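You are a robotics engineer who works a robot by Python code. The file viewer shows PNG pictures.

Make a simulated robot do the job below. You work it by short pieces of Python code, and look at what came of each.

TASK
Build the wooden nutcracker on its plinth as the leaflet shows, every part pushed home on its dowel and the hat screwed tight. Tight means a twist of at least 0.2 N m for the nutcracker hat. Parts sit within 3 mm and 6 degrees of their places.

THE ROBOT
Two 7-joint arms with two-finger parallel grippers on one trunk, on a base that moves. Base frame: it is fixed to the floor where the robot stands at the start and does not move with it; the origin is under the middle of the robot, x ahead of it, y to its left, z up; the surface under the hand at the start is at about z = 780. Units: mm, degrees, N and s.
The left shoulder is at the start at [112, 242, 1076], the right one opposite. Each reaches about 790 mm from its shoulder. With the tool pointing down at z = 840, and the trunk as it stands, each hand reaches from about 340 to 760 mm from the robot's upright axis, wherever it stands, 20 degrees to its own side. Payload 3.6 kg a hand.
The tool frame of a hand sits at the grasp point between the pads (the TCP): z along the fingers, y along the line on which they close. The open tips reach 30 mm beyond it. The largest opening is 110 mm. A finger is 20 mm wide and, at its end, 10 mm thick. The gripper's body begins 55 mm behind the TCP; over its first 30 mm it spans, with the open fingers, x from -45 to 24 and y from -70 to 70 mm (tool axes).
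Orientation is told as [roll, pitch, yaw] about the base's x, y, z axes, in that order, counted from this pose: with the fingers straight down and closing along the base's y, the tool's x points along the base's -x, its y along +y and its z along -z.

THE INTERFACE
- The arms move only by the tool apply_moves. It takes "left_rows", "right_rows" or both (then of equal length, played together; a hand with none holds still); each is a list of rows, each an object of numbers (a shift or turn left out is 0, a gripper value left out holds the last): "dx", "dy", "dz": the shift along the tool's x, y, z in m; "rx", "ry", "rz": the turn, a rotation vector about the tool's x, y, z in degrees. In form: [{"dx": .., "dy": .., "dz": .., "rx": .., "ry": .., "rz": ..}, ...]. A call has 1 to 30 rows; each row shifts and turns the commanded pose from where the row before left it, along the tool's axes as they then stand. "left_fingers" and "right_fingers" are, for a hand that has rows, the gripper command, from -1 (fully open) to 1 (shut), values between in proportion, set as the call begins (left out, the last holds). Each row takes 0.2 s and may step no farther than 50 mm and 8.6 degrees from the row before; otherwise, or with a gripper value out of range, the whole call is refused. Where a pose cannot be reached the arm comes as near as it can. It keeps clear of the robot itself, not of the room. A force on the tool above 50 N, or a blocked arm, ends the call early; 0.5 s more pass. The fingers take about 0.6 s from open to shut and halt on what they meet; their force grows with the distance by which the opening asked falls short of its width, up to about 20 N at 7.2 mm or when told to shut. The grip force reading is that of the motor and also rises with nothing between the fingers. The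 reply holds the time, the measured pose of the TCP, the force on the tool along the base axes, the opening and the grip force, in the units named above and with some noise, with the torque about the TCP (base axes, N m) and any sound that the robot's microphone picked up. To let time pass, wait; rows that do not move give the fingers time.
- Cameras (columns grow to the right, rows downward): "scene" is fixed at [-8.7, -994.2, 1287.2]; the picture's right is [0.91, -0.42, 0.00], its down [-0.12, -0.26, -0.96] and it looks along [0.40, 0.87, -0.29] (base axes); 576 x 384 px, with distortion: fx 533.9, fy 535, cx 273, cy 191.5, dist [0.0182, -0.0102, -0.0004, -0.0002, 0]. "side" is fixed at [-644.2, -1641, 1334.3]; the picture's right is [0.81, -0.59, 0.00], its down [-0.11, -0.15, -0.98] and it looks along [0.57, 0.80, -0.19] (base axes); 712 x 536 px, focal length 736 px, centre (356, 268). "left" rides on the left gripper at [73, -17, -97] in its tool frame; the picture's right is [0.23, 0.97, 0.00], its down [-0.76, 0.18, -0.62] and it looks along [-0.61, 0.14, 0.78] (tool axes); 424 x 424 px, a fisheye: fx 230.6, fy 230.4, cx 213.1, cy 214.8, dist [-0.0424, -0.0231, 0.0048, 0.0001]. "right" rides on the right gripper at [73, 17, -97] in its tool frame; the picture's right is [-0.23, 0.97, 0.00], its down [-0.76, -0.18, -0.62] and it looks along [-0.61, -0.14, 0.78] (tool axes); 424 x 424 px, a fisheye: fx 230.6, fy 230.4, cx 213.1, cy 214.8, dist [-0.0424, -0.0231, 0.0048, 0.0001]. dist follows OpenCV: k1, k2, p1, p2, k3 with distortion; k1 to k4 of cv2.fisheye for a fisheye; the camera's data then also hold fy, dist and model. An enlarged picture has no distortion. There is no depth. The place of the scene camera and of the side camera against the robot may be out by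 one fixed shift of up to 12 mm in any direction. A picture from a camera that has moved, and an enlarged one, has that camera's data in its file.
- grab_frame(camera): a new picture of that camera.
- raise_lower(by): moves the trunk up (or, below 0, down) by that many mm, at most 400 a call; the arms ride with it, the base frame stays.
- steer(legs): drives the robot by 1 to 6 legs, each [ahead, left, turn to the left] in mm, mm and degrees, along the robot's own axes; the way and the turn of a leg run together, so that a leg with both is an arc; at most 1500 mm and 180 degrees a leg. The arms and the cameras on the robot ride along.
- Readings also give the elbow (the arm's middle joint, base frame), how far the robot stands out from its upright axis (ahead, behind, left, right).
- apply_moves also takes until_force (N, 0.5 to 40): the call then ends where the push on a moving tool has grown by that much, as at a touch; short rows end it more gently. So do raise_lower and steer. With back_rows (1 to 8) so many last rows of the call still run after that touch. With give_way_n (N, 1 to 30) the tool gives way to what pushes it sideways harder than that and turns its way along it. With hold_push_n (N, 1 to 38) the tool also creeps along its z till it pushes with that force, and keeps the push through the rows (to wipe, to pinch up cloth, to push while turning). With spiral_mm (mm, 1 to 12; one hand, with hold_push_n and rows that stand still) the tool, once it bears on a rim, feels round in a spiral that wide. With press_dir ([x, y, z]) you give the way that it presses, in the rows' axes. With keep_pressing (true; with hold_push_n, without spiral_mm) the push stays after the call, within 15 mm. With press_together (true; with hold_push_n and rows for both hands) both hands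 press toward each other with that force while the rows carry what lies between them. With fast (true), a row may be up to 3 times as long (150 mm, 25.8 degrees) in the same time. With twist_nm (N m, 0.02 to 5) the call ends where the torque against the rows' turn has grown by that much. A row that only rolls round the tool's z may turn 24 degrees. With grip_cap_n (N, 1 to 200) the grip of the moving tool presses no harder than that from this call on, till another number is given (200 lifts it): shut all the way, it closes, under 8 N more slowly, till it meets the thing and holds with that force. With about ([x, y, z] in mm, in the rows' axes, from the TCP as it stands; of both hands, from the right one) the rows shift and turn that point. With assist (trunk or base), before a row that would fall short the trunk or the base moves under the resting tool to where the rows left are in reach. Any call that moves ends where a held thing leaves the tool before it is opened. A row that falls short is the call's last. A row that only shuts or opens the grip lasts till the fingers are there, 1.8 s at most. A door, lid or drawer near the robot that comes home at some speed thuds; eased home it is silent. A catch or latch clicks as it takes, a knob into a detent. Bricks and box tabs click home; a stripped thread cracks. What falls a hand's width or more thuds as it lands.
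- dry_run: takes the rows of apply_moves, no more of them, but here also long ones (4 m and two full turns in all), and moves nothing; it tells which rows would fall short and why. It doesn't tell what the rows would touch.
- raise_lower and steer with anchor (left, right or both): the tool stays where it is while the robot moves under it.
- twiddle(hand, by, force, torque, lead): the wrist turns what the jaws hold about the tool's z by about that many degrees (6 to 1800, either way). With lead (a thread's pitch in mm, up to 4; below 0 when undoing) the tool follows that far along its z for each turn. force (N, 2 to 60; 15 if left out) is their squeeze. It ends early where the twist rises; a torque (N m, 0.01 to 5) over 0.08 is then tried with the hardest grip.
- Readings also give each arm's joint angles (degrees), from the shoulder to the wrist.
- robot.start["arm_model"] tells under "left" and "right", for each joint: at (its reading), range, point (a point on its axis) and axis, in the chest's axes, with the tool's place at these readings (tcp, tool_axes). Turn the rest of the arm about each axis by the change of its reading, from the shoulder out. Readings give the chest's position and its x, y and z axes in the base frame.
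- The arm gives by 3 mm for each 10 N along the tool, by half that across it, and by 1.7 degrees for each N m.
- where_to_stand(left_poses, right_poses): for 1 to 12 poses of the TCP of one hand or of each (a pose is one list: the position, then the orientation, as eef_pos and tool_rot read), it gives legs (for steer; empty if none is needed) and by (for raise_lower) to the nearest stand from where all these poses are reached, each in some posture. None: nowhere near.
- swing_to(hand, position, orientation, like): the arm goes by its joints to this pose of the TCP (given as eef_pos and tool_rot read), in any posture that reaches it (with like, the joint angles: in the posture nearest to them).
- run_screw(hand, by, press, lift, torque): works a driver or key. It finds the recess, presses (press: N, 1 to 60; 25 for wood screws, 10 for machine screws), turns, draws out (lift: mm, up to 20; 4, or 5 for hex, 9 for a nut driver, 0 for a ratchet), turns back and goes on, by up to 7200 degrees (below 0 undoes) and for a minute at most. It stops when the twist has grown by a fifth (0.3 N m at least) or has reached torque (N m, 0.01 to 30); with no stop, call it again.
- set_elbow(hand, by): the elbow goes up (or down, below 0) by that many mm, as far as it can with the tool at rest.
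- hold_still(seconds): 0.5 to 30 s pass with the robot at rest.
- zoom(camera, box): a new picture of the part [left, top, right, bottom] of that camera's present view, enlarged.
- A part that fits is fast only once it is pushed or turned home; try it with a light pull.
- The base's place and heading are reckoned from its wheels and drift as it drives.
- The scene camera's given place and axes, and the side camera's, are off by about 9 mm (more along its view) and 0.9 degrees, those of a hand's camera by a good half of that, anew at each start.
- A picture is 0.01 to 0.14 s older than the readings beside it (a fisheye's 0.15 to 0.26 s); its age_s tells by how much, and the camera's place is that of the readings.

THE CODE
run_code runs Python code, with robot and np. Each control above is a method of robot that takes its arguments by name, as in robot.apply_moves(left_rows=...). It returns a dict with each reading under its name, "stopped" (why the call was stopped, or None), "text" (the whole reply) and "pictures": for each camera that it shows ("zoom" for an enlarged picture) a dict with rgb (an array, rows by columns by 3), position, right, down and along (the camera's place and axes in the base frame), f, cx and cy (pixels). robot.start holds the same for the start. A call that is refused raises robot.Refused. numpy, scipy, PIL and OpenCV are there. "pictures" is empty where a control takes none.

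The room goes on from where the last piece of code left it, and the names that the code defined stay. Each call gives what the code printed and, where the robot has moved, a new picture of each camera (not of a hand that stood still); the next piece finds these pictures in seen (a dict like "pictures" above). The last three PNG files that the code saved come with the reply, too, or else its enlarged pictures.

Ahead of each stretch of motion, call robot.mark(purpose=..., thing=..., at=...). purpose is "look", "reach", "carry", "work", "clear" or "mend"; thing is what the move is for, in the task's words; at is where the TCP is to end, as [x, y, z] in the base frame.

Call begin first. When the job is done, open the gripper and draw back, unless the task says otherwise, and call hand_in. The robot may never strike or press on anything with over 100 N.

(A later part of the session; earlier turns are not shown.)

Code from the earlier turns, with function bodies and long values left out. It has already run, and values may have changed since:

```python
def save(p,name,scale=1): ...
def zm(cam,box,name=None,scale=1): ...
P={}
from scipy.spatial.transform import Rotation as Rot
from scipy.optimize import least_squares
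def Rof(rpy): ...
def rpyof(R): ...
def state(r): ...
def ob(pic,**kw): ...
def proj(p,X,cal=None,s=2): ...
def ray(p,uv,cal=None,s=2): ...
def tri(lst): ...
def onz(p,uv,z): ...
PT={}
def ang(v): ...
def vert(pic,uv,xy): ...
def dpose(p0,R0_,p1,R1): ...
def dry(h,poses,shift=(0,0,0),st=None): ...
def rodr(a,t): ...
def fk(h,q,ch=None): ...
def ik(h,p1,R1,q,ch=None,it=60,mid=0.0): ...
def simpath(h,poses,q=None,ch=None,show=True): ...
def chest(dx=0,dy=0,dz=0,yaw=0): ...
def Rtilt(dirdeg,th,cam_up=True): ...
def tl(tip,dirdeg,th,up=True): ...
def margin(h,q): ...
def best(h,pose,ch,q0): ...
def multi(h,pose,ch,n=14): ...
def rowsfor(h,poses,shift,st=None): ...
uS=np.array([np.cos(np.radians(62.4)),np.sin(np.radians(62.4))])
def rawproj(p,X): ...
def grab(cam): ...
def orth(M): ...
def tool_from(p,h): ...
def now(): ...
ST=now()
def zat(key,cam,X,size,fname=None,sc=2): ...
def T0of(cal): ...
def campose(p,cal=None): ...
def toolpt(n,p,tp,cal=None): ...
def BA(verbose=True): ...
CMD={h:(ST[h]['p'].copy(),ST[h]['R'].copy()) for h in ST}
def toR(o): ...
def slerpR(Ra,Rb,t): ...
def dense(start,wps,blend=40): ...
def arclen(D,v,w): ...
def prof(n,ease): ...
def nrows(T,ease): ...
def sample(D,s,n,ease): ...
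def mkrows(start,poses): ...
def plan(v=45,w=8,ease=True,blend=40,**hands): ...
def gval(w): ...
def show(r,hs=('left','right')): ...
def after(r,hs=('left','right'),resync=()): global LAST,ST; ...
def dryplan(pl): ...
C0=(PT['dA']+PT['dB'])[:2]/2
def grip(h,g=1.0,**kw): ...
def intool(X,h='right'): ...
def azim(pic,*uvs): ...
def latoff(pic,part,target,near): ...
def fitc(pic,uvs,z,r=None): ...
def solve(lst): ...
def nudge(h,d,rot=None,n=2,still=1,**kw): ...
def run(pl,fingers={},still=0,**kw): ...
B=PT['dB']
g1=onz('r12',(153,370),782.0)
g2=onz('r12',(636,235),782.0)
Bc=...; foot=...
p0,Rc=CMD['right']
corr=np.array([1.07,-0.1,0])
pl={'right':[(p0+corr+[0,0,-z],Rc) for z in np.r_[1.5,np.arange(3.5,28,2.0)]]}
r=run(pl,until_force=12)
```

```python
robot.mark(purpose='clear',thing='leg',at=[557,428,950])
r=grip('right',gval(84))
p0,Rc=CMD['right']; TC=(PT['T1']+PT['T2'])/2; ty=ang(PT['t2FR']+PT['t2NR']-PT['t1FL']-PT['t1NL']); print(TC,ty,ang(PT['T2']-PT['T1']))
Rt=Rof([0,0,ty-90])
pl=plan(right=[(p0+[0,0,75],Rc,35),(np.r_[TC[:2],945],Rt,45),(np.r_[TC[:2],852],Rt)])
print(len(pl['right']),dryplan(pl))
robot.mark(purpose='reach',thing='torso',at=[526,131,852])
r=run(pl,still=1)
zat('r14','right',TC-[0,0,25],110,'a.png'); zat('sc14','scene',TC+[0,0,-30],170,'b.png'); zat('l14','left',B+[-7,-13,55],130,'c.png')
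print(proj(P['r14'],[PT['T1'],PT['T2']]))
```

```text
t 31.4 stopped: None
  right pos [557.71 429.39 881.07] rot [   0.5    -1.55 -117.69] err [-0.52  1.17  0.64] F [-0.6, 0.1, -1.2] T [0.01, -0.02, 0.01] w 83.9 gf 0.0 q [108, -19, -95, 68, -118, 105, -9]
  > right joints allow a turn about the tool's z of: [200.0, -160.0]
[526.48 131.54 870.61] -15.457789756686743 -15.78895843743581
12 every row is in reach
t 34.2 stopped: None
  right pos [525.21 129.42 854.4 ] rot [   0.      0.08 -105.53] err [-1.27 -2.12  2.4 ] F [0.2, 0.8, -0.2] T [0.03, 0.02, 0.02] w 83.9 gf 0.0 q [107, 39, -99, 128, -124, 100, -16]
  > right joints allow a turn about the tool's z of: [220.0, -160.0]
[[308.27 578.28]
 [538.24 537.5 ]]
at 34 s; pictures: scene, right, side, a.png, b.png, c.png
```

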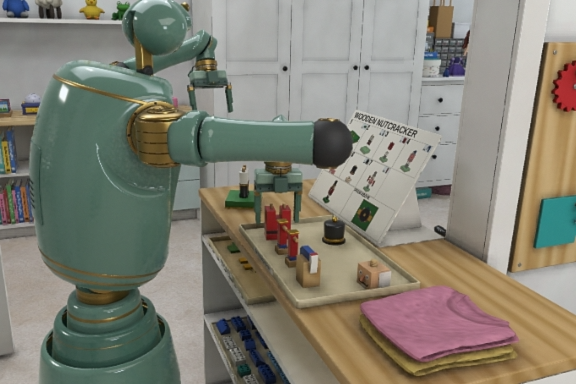

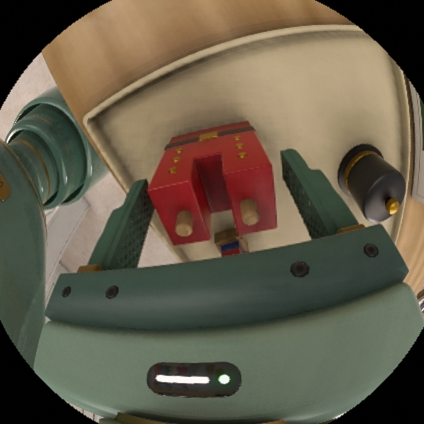

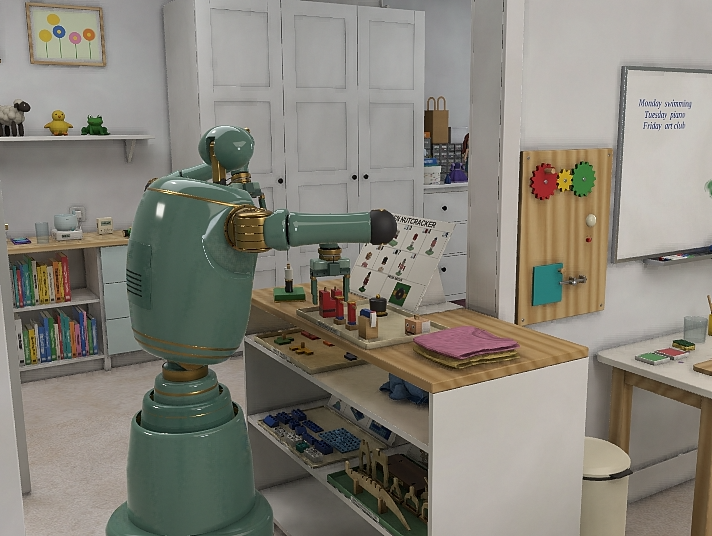

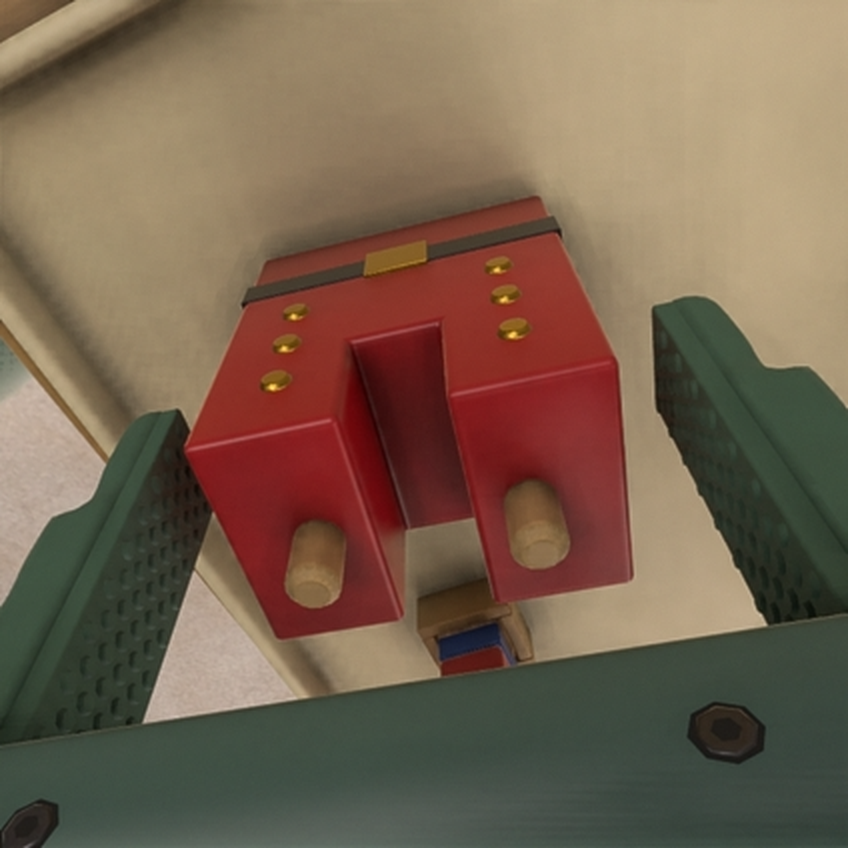

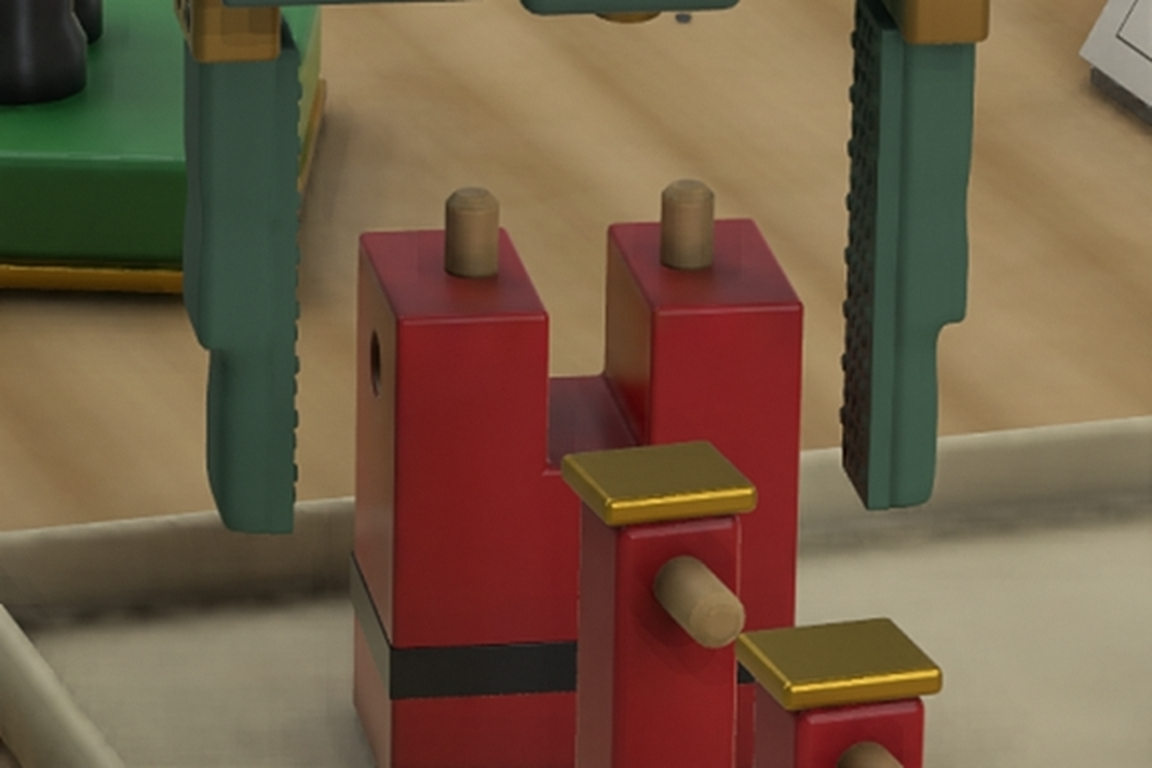

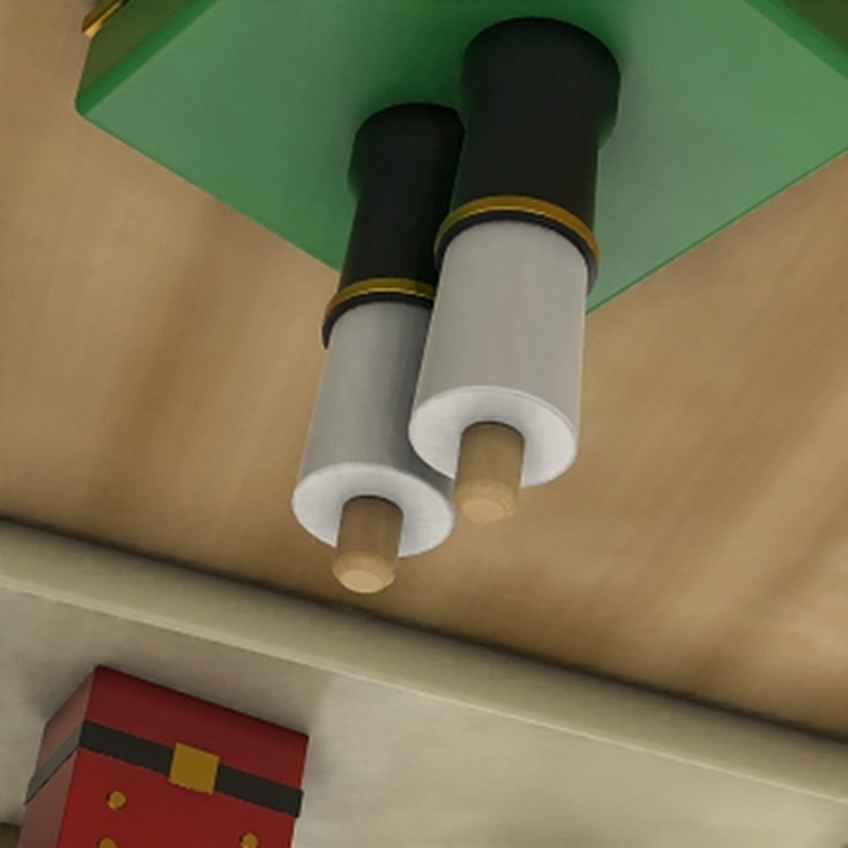

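```python
r=grip('right')
zat('r15','right',TC-[0,0,32],85,'a.png')
for a,b in[('t1NL','t1FL'),('t2NR','t2FR'),('t1NL','t2NR'),('t1FL','t2FR'),('t1NR','t2NL'),('T1','T2'),('t1NL','tbNL')]: print(a,b,np.linalg.norm(PT[a]-PT[b]))
print(PT['t1NL'],PT['th'],PT['T1'])
```

```text
t 35.3 stopped: None
  right pos [525.03 129.2  854.9 ] rot [  -0.01    0.08 -105.5 ] err [-1.46 -2.34  2.9 ] F [-0.5, -0.1, 2.3] T [-0.02, 0.01, 0.0] w 59.9 gf 20.3 q [107, 39, -99, 128, -124, 100, -16]
  > right joints allow a turn about the tool's z of: [220.0, -160.0]
t1NL t1FL 38.760217515858656
t2NR t2FR 39.18312589179564
t1NL t2NR 59.18812773357764
t1FL t2FR 59.48162178542034
t1NR t2NL 15.86773652425115
T1 T2 31.82977576061174
t1NL tbNL 75.53749189514606
[492.95 120.88 858.95] [497.8  139.66 845.4 ] [511.17 135.87 870.62]
at 35 s; pictures: scene, right, side, a.png
```

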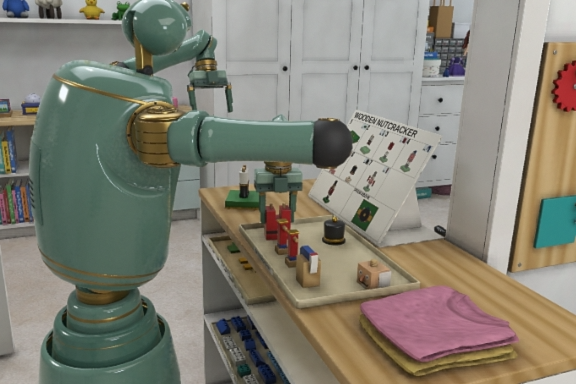

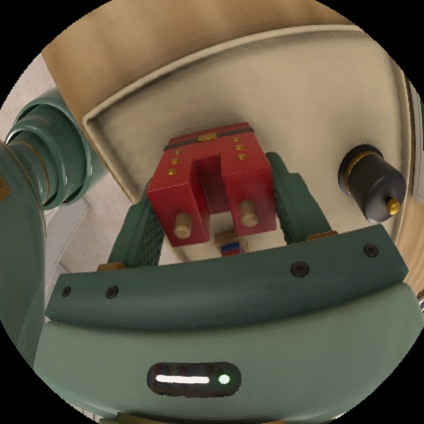

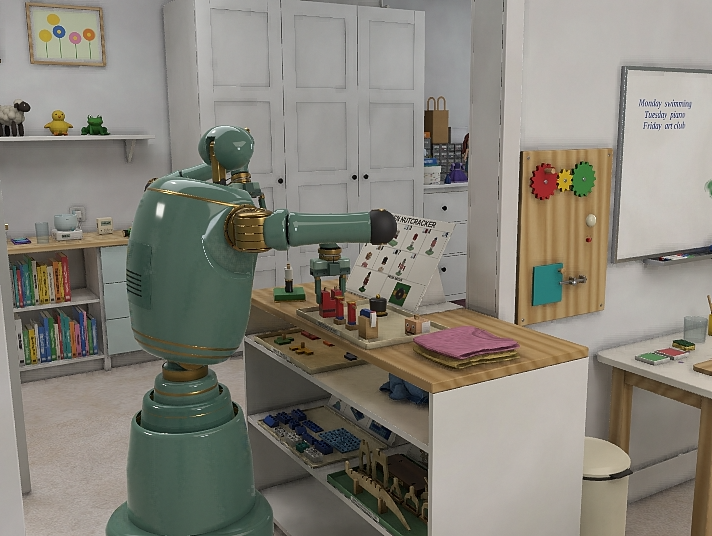

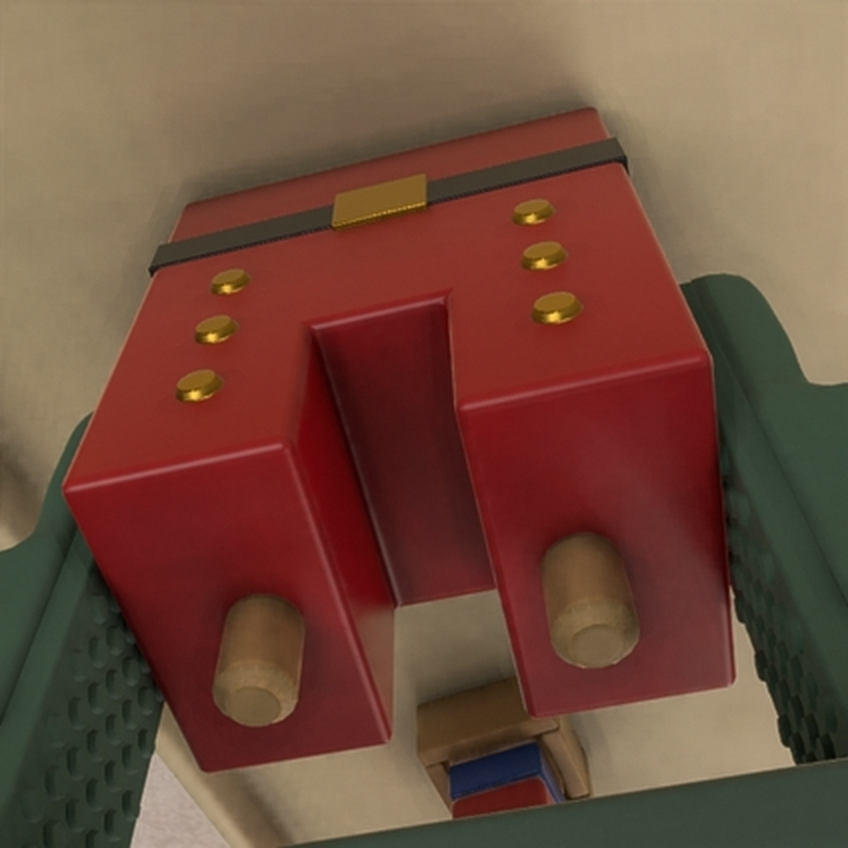

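```python
def pnp(obs,p_init,R_init,rs=None,ps=None):
    def res(x):
        R=Rot.from_rotvec(np.radians(x[3:])).as_matrix()@R_init; r=[]
        for pic,m,uv in obs:
            X=x[:3]+R@np.array(m,float); p=P[pic]; d=(X-campose(p)[0])@campose(p)[1][:,2]
            r+=list((proj(p,X)-uv)/np.hypot(1.5,0.2*2*p['f']/d))
        if rs is not None: r+=list(x[3:]/np.array(rs))
        if ps is not None: r+=list((x[:3]-p_init)/np.array(ps))
        return np.array(r)
    s=least_squares(res,np.r_[p_init,0,0,0]); print('  pnp res',np.round(s.fun[:2*len(obs)],1))
    return s.x[:3],Rot.from_rotvec(np.radians(s.x[3:])).as_matrix()@R_init
def Rz(a): return Rot.from_euler('z',a,degrees=True).as_matrix()
def eul(R): return Rot.from_matrix(R).as_euler('xyz',degrees=True)
TM=dict(T1=(0,16,87.6),T2=(0,-16,87.6),FL=(19.7,29.7,75.8),BL=(-19.7,29.7,75.8),FR=(19.7,-29.7,75.8),BR=(-19.7,-29.7,75.8),bFL=(19.7,29.7,.2),bFR=(19.7,-29.7,.2),bBL=(-19.7,29.7,.2),bBR=(-19.7,-29.7,.2))
o=dict(T1=(254,706),T2=(597,646),FL=(63,488),BL=(203,773),FR=(712,352),BR=(736,685),bFL=(188,204),bFR=(595,107))
pt,Rt_=pnp([('r15',TM[k],v) for k,v in o.items()],np.r_[TC[:2],783],Rz(74.4))
print(pt,eul(Rt_))
inh_p=intool(pt); inh_R=ST['right']['R'].T@Rt_; print('in hand',inh_p,inh_R)
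```

```text
pnp res [ 0.5 -1.3  0.2 -1.  -0.4 -0.   0.5  0.8 -0.6  0.9 -0.2  0.9 -1.   0.2  0.9 -0.4]
[525.15 128.96 784.61] [-0.11 -0.12 74.34]
in hand [-0.29  0.2  70.29] [[ 1.  0. -0.]
 [ 0. -1. -0.]
 [-0.  0. -1.]]
at 35 s; pictures: none, as the robot has not moved
```

```python
Crep=np.array([548.8,412.4]); FY=152.4
Rp=Rz(FY)@inh_R.T; tcp=np.r_[Crep,897.6]-Rp@inh_p; print(tcp,rpyof(Rp))
p0,Rc=CMD['right']
pl=plan(right=[(p0+[0,0,85],Rc,45),(tcp+[0,0,40],Rp,30),(tcp,Rp)])
print(len(pl['right']),dryplan(pl))
robot.mark(purpose='carry',thing='torso',at=[549,412,951])
r=run(pl,still=1)
C3=np.r_[C0,895]
zat('r16','right',C3+[0,0,-15],110,'a.png'); zat('l16','left',C3+[0,0,5],110,'b.png'); zat('sc16','scene',C3+[0,0,15],150,'c.png')
```

```text
[548.47 412.51 967.89] [ -0.12  -0.04 -27.45]
14 every row is in reach
t 39.3 stopped: None
  right pos [550.63 411.18 967.63] rot [ -0.35   0.14 -27.45] err [ 2.15 -1.33 -0.26] F [-0.2, 0.3, -0.4] T [0.0, 0.02, -0.02] w 59.9 gf 20.3 q [124, -15, -95, 74, -102, 104, -98]
  > right joints allow a turn about the tool's z of: [290.0, -70.0]
at 39 s; pictures: scene, right, side, a.png, b.png, c.png
```

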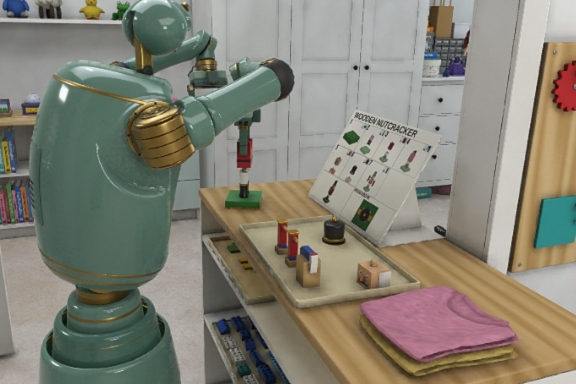

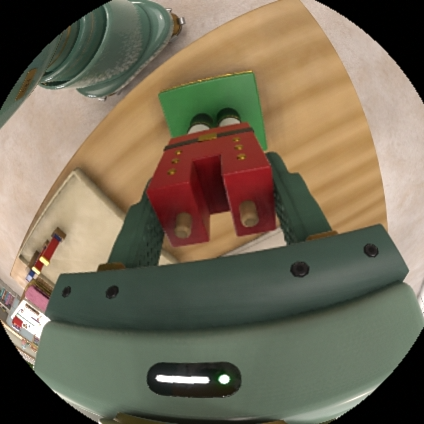

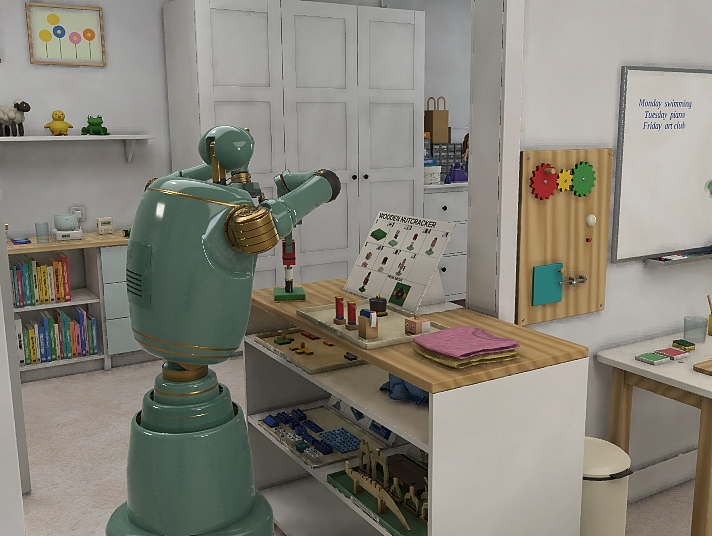

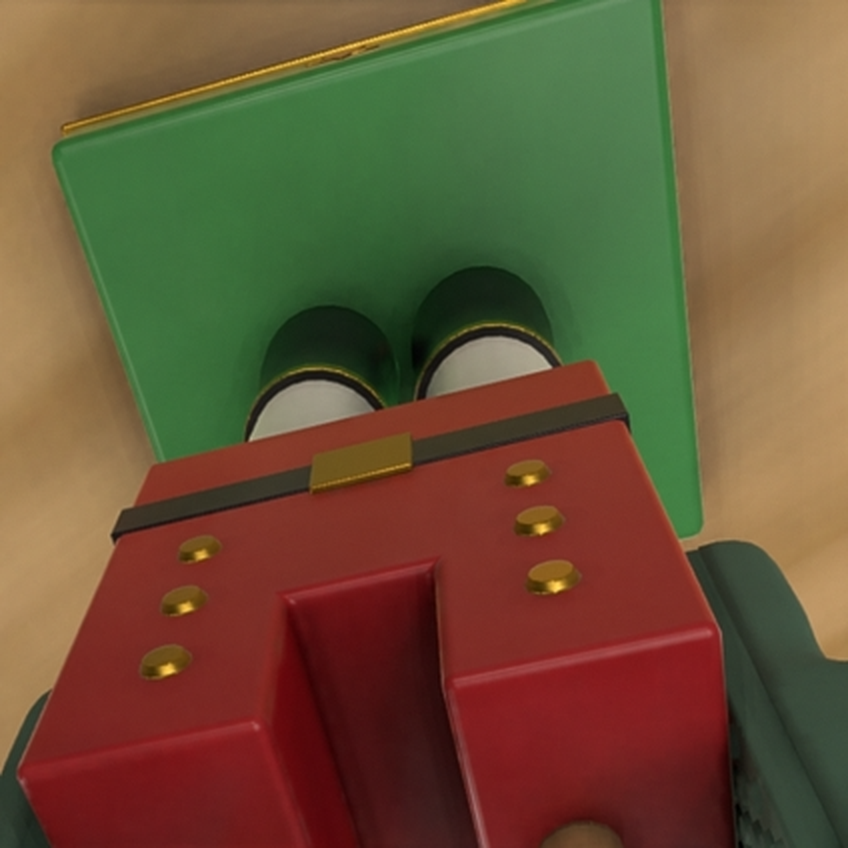

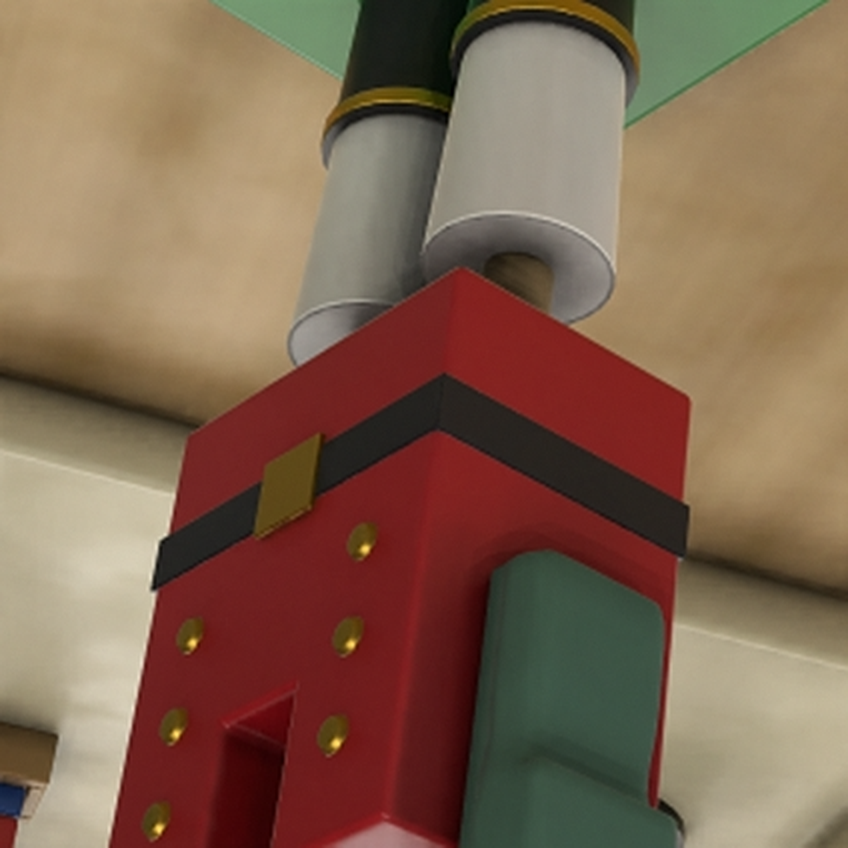

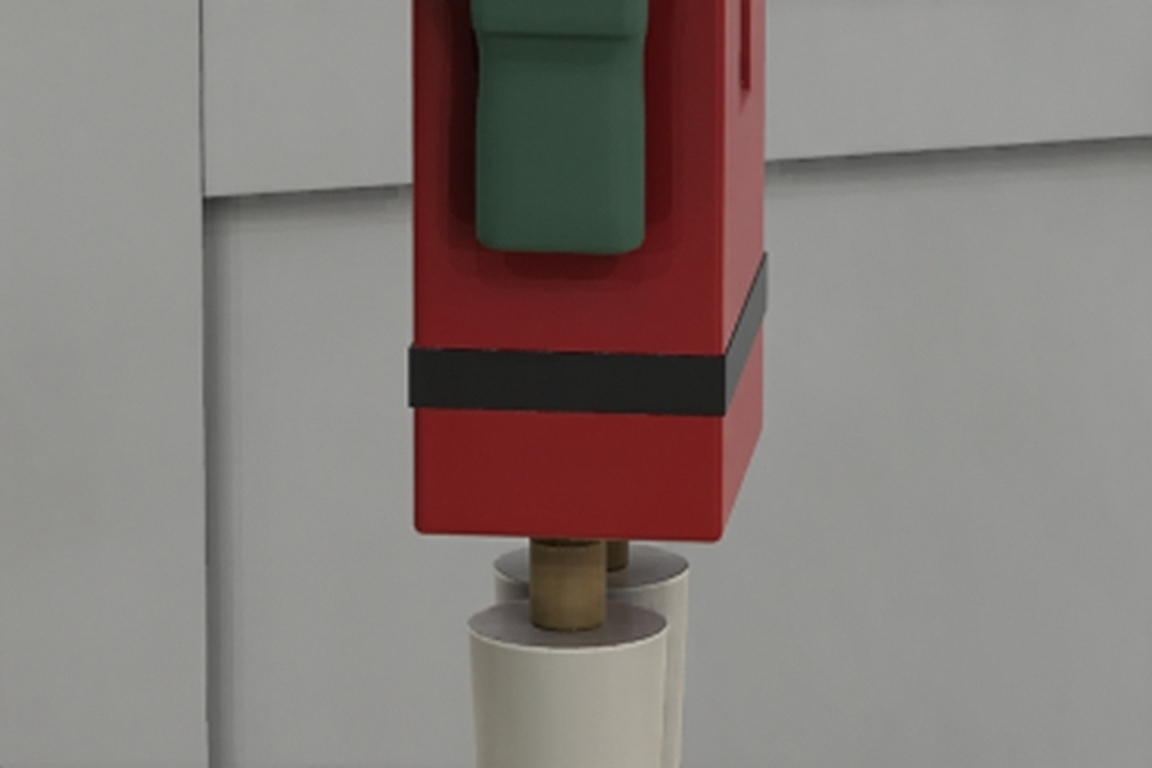

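```python
FIGp=np.r_[C0,805.4]; FIGR=Rz(FY)
def relfit(fixed,held,p_init,R_init,rs=(0.5,0.5,2),ps=(5,5,5),verbose=True):
    # items: (pic, model point, uv)  or (pic, ('c',centre,r), [uvs]) for a level circle, or (pic,('l',a,b),[uvs]) for a line
    pics=sorted({o[0] for o in fixed+held}); base={k:campose(P[k]) for k in pics}
    cams=sorted({P[k]['cam'] for k in pics})
    def res(x):
        Rh=Rot.from_rotvec(np.radians(x[3:6])).as_matrix()@R_init; ph=x[:3]; r=[]
        for lst,pp,RR in((fixed,np.zeros(3),np.eye(3)),(held,ph,Rh)):
            Rw=FIGR@RR; pw=FIGp+FIGR@pp
            for pic,m,uv in lst:
                p=P[pic]; i=6+6*cams.index(p['cam']); o,Rc=base[pic]; dR=Rot.from_rotvec(np.radians(x[i+3:i+6])).as_matrix()
                piv=FIGp+[0,0,100] if p['cam'] in('scene','side') else o
                o=piv+dR@(o-piv)+x[i:i+3]; Rc=dR@Rc
                def pr(M):
                    q=(pw+np.atleast_2d(M)@Rw.T-o)@Rc; return 2*(p['f']*q[:,:2]/q[:,2:]+[p['cx'],p['cy']]),np.hypot(1.3,0.12*2*p['f']/q[:,2].mean())
                if isinstance(m[0],str):
                    if m[0]=='l':
                        U,s=pr([m[1],m[2]]); d=(U[1]-U[0])/np.linalg.norm(U[1]-U[0])
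                        r+=[(d[0]*(u[1]-U[0][1])-d[1]*(u[0]-U[0][0]))/s for u in uv]
                    else:
                        t=np.linspace(0,2*np.pi,181); U,s=pr(np.array(m[1])+m[2]*np.c_[np.cos(t),np.sin(t),0*t])
                        for u in uv:
                            j=np.argmin(np.linalg.norm((U[:-1]+U[1:])/2-u,axis=1)); d=U[j+1]-U[j]; d/=np.linalg.norm(d)
                            r.append((d[0]*(u[1]-U[j][1])-d[1]*(u[0]-U[j][0]))/s)
                else:
                    U,s=pr(m); r+=list((U[0]-uv)/s)
        res.n=len(r)
        r+=list(x[3:6]/np.array(rs))+list((x[:3]-p_init)/np.array(ps))
        for j in range(len(cams)): r+=list(x[6+6*j:12+6*j]/[2,2,2,.15,.15,.15])
        return np.array(r)
    s=least_squares(res,np.r_[p_init,np.zeros(3+6*len(cams))]); sd=np.sqrt(np.diag(np.linalg.inv(s.jac.T@s.jac)))
    Rh=Rot.from_rotvec(np.radians(s.x[3:6])).as_matrix()@R_init
    if verbose:
        print('res',np.round(s.fun[:res.n],1)); print('pos (front,left,up)',s.x[:3],'+-',sd[:3],'rot',eul(Rh),'+-',sd[3:6])
        for j,c in enumerate(cams): print('  ',c,s.x[6+6*j:12+6*j])
    return s.x[:3],Rh
fixed=[('sc16',(0,15,75),(567.5,624)),('sc16',(0,-15,75),(591.5,566)),
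 ('l16',('c',(0,-15,75),13),[(422,256),(450,222),(510,212),(575,228),(616,278),(590,315)]),('l16',('c',(0,15,75),13),[(289,345),(310,311),(355,300)]),
 ('r16',('c',(0,15,0),13),[(266,352),(295,314),(330,306),(365,316)]),('r16',('c',(0,-15,0),13),[(416,315),(445,276),(483,266),(520,278),(547,315)])]
held=[('sc16',TM['bFL'],(415,533)),('sc16',TM['bBL'],(722,543)),('sc16',TM['bBR'],(763,430)),('l16',TM['bFR'],(462,266)),('l16',TM['bFL'],(189,435)),('l16',TM['bBR'],(691,399)),
 ('r16',TM['bFL'],(153,465)),('r16',TM['bFR'],(592,359)),('r16',TM['FL'],(18,775)),('r16',TM['FR'],(720,627))]
pr_,Rr_=relfit(fixed,held,np.array([0,0,92.]),np.eye(3))
```

```text
res [ 0.7 -0.1  0.4 -0.6 -0.3  0.2 -0.3  0.   0.5  0.7 -0.7 -0.3 -0.4  0.8  0.2 -0.8  0.1  0.8  1.  -0.3 -0.2  1.4  0.6  0.3 -0.7 -0.3 -1.   0.8  0.3  0.4  0.3
  0.6  1.3  0.3 -1.8  0.5  1.5 -0.6  0.3 -0.6 -0.6  0.2]
pos (front,left,up) [-1.66  1.52 90.54] +- [0.13 0.19 0.15] rot [ 0.22 -0.16  0.06] +- [0.14 0.16 0.16]
   left [-0.09  2.33  0.7   0.03  0.09 -0.01]
   right [-0.57  1.3  -1.26  0.08 -0.21 -0.03]
   scene [-0.77  0.93 -0.88 -0.02 -0.01  0.04]
at 39 s; pictures: none, as the robot has not moved
```

```python
def figvec(v): return FIGR@np.array(v,float)
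r=nudge('right',figvec([1.6,-1.5,-0.8]),n=2,still=1)
zat('r17','right',C3+[0,0,-15],110,'a.png'); zat('l17','left',C3+[0,0,5],110,'b.png'); zat('sc17','scene',C3+[0,0,15],150,'c.png')
```

```text
t 40.0 stopped: None
  right pos [549.84 412.87 965.45] rot [ -0.3    0.11 -27.52] err [ 2.09 -1.71 -1.64] F [0.1, 0.7, -1.5] T [0.0, -0.01, 0.0] w 59.9 gf 20.2 q [123, -15, -95, 74, -102, 104, -98]
  > right joints allow a turn about the tool's z of: [290.0, -70.0]
  moved [-0.78  1.68 -2.18] reading [549.5, 413.8, 965.2] chest [211.2, 260.8, 1082.3]
at 40 s; pictures: scene, side, a.png, b.png, c.png
```

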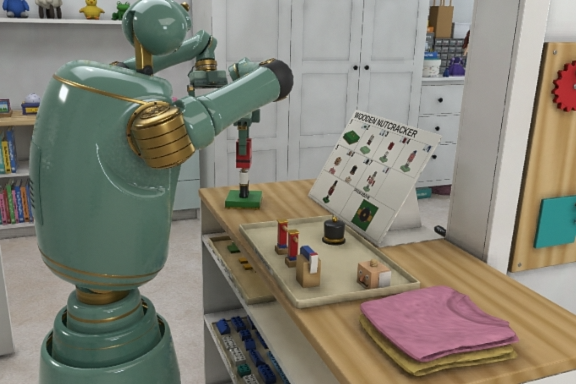

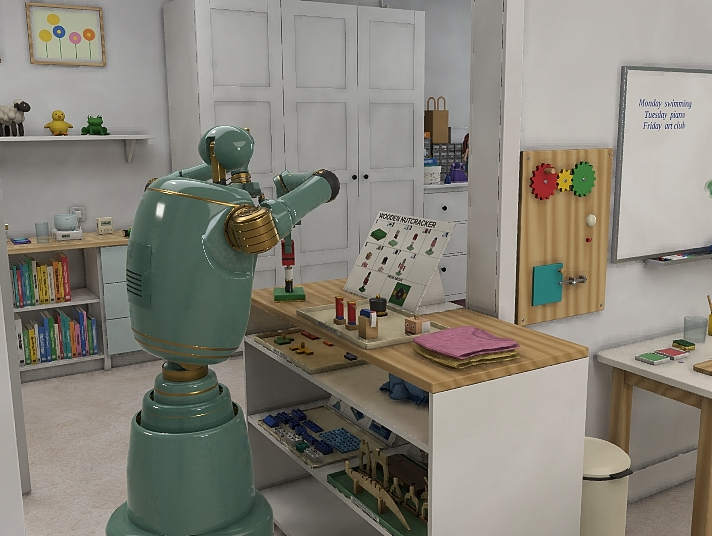

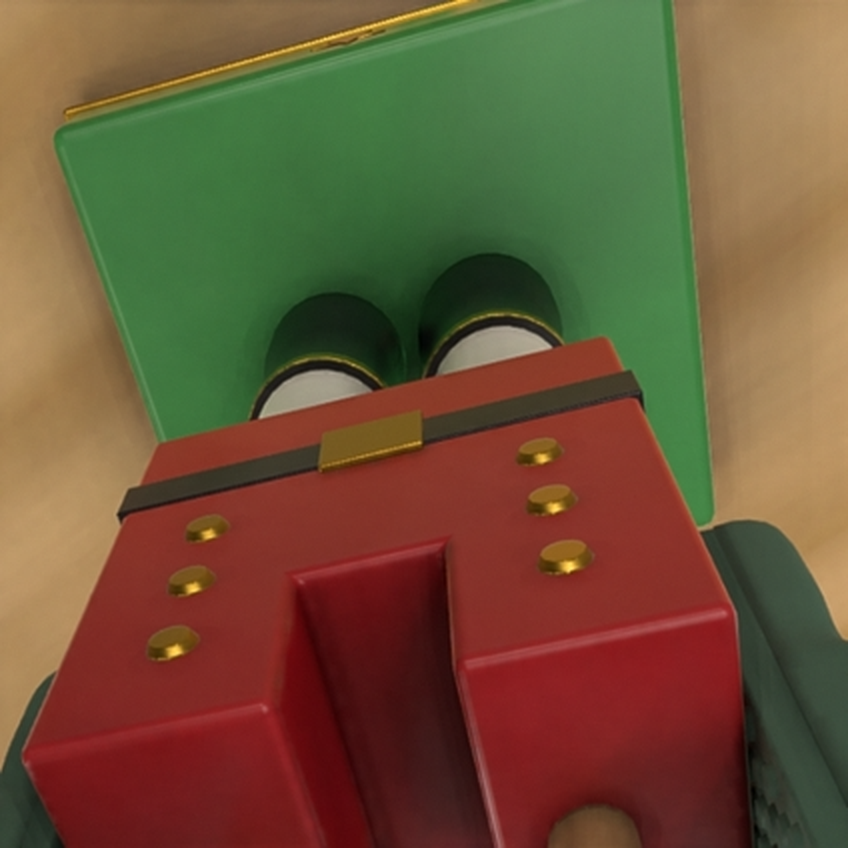

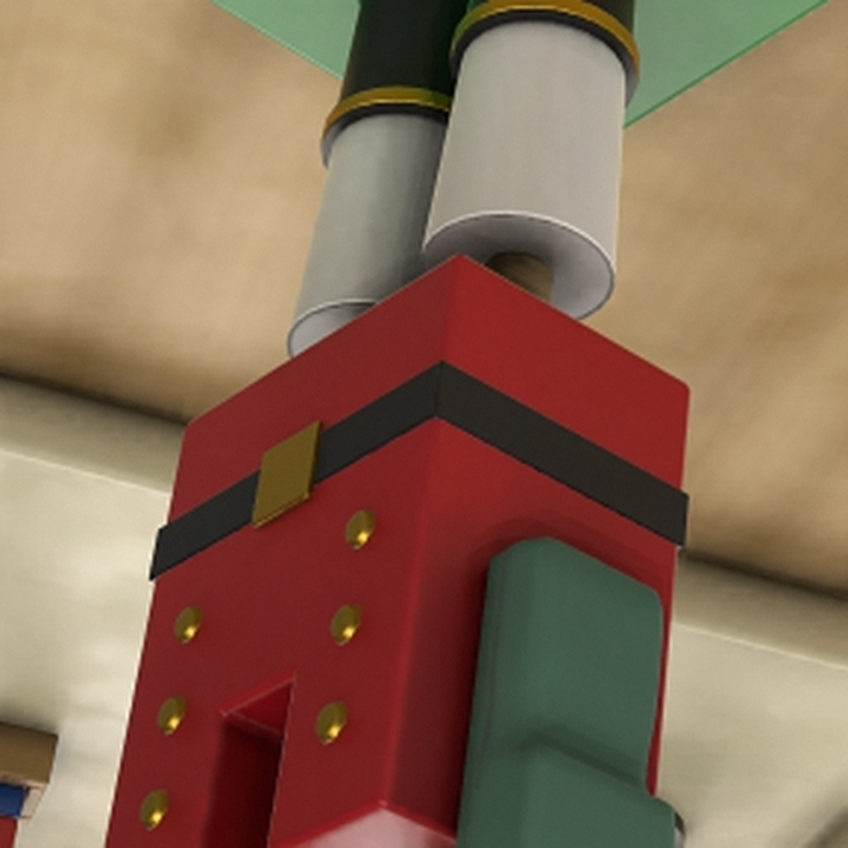

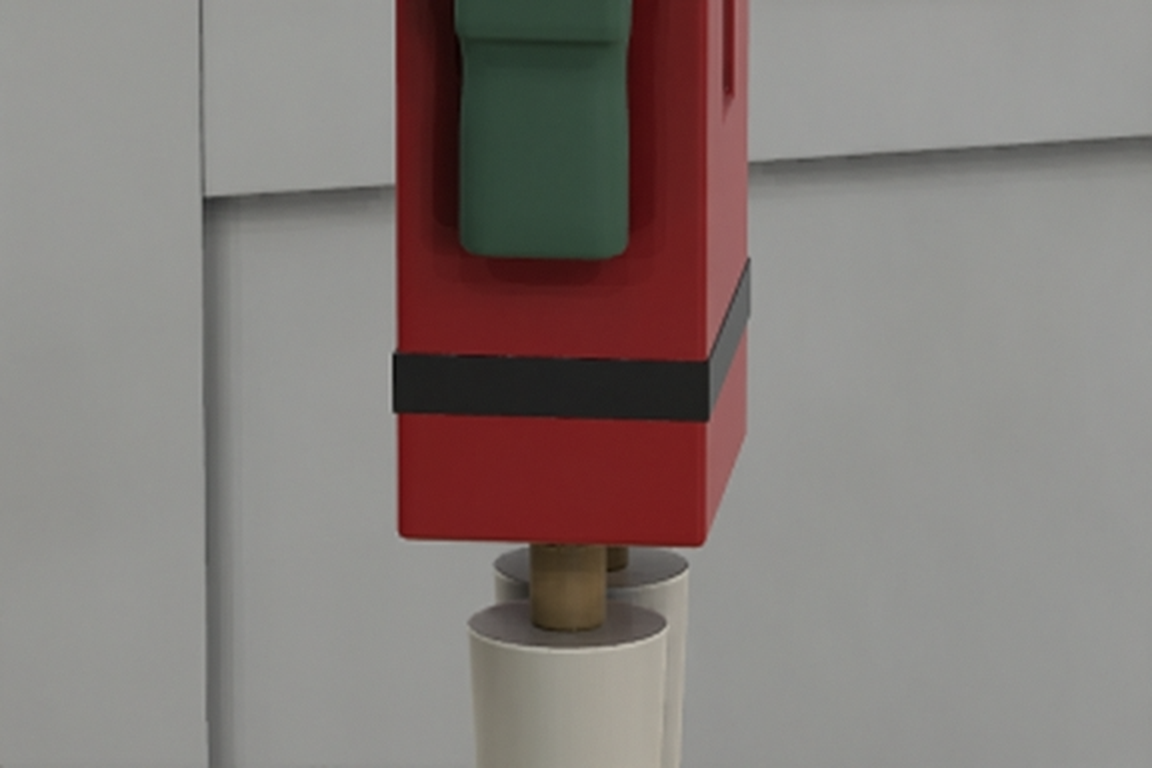

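```python
fixed=[('sc17',(0,15,75),(567.5,624)),('sc17',(0,-15,75),(591.5,566)),
 ('l17',('c',(0,-15,75),13),[(422,256),(450,222),(510,212),(575,228),(616,278),(590,315)]),('l17',('c',(0,15,75),13),[(289,345),(310,311),(355,300)]),
 ('r17',('c',(0,15,0),13),[(271,340),(300,301),(335,293),(371,303)]),('r17',('c',(0,-15,0),13),[(423,302),(453,263),(491,253),(528,265),(556,302)])]
held=[('sc17',TM['bFL'],(399,538)),('sc17',TM['bBL'],(706,548)),('sc17',TM['bBR'],(746,435)),('l17',TM['bFR'],(460,255)),('l17',TM['bFL'],(186,425)),('l17',TM['bBR'],(690,387)),
 ('r17',TM['bFL'],(159,444)),('r17',TM['bFR'],(606,336)),('r17',TM['FL'],(22,757)),('r17',TM['FR'],(735,606))]
pr_,Rr_=relfit(fixed,held,np.array([0,0,90.]),np.eye(3))
if np.linalg.norm(pr_[:2])<1.0:
    robot.mark(purpose='work',thing='torso',at=[549,413,951])
    p0,Rc=CMD['right']; corr=figvec([-pr_[0],-pr_[1],0])*0.7
    pl={'right':[(p0+corr+[0,0,-z],Rc) for z in np.r_[1.5,np.arange(3.5,28,2.0)]]}
    r=run(pl,until_force=16)
    zat('l18','left',C3+[0,0,5],110,'b.png'); zat('sc18','scene',C3+[0,0,15],150,'c.png')
```

```text
res [-0.9  0.6 -1.1  0.1  0.2  0.7 -0.  -0.1 -0.2  0.2 -0.3  0.3  0.1  0.9  0.7 -0.6  0.2  0.9  0.7 -0.4 -0.3  1.7  1.4  0.  -0.2 -0.7  0.8  0.1 -0.5 -0.8 -0.5
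 -0.2  0.5  0.3 -1.5 -0.1  1.1 -1.   0.2 -0.4 -0.4  0.6]
pos (front,left,up) [ 0.    0.51 89.82] +- [0.13 0.19 0.15] rot [ 0.19 -0.13  0.01] +- [0.14 0.16 0.16]
   left [-0.42  1.96  0.23  0.   -0.01 -0.02]
   right [-0.69  1.18  0.14  0.08 -0.19 -0.03]
   scene [-0.65  0.27 -0.57 -0.02  0.05  0.04]
t 43.0 stopped: stopped in row 13 (right hand): the force on the tool changed by as much as was asked; the commanded pose now lies on the row's line, as far along as the tool got
  right pos [549.39 413.7  951.47] rot [ -0.2    0.07 -27.41] err [ 1.47 -1.2  11.88] F [0.1, 0.2, -0.7] T [-0.06, -0.01, 0.02] w 59.9 gf 20.0 q [122, -15, -96, 74, -103, 102, -96]
  > right joints allow a turn about the tool's z of: [290.0, -70.0]
  > stopped in row 13 (right hand): the force on the tool changed by as much as was asked; the commanded pose now lies on the row's line, as far along as the tool got
at 43 s; pictures: scene, right, side, b.png, c.png
```

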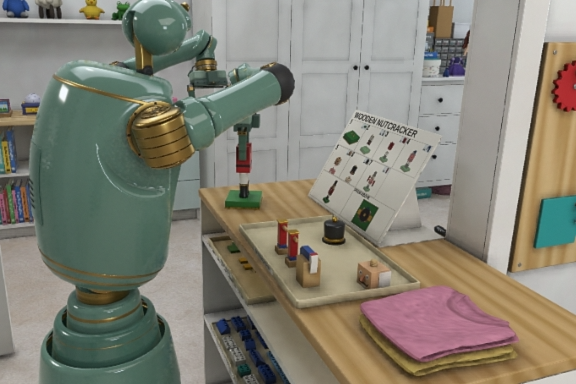

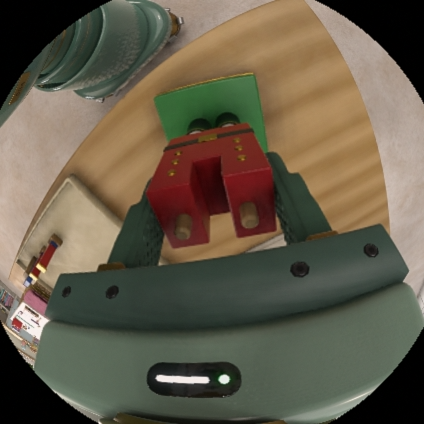

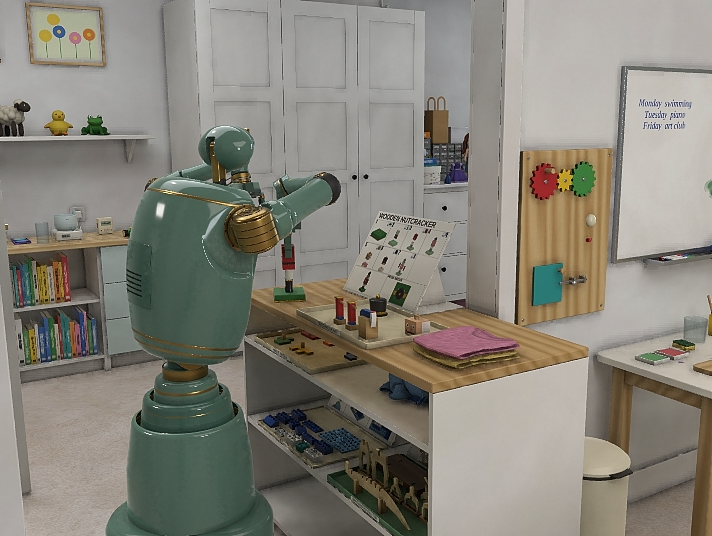

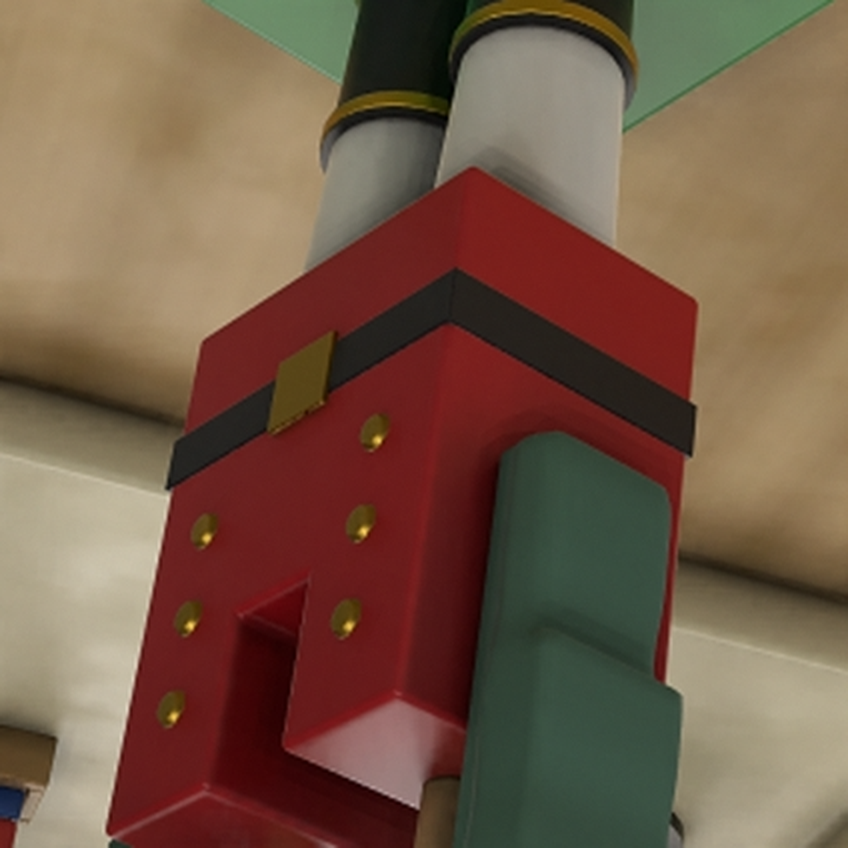

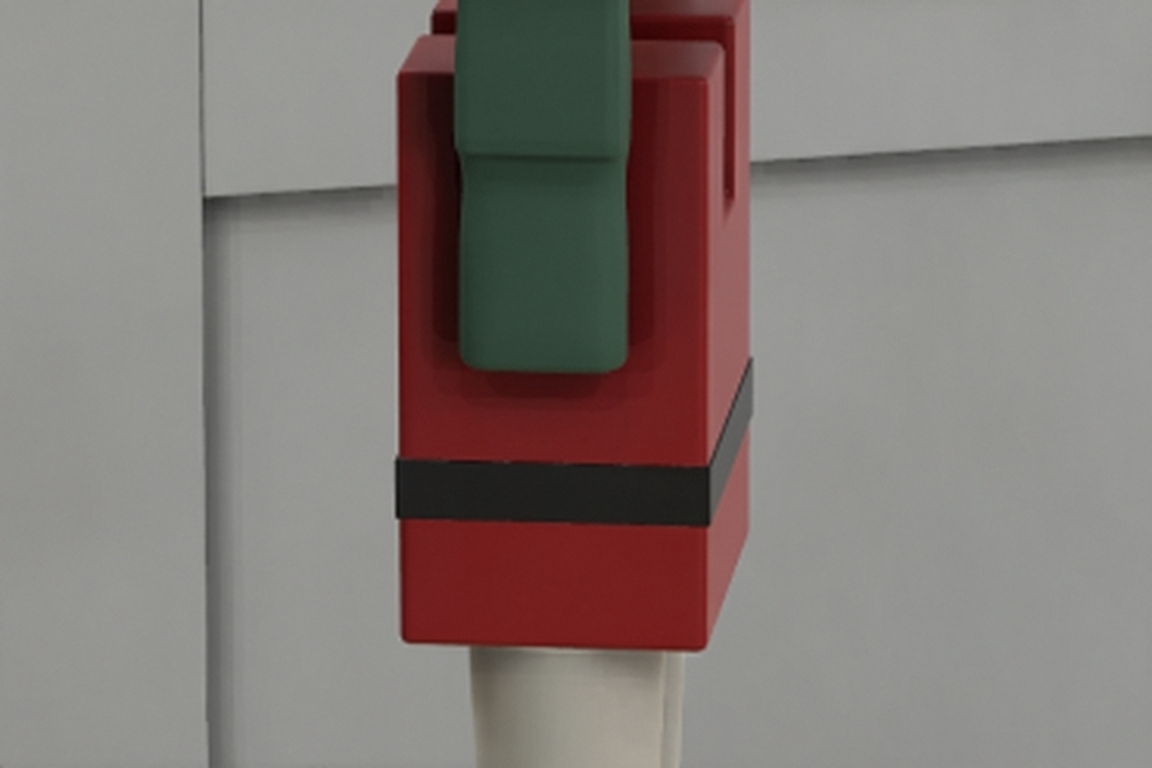

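```python
fx=[('sc17',(0,15,75),(567.5,624)),('sc17',(0,-15,75),(591.5,566))]
hl=[('sc18',TM['bFL'],(401,642)),('sc18',TM['bBL'],(707,652)),('sc18',TM['bBR'],(748,535)),('sc18',TM['FL'],(397,72)),('sc18',TM['BL'],(708,78))]
relfit(fx,hl,np.array([0,0,76.]),np.eye(3),ps=(1,0.3,5))
robot.mark(purpose='work',thing='torso',at=[549,413,950])
p0,Rc=CMD['right']
pl={'right':[(p0+[0,0,-z],Rc) for z in np.arange(3,19,2.0)]}
r=run(pl,until_force=26)
zat('l19','left',C3+[0,0,5],110,'b.png'); zat('sc19','scene',C3+[0,0,15],150,'c.png')
```

```text
res [ 0.1  0.2 -0.2 -0.2  0.8  0.8 -0.7 -0.2 -0.1 -0.1  0.9 -0.8 -0.9  0.3]
pos (front,left,up) [ 0.19  0.01 75.7 ] +- [0.19 0.3  0.22] rot [-0.08  0.02 -0.09] +- [0.23 0.19 0.28]
   scene [-0.8   0.49 -0.68  0.01  0.    0.01]
t 44.8 stopped: None
  right pos [546.7  413.55 945.32] rot [ -0.06  -0.   -27.42] err [-1.22 -1.35 11.04] F [1.2, -1.1, 22.9] T [-0.1, 0.03, 0.05] w 59.9 gf 20.2 q [121, -15, -96, 75, -103, 101, -96]
  > right joints allow a turn about the tool's z of: [290.0, -70.0]
at 45 s; pictures: scene, right, side, b.png, c.png
```

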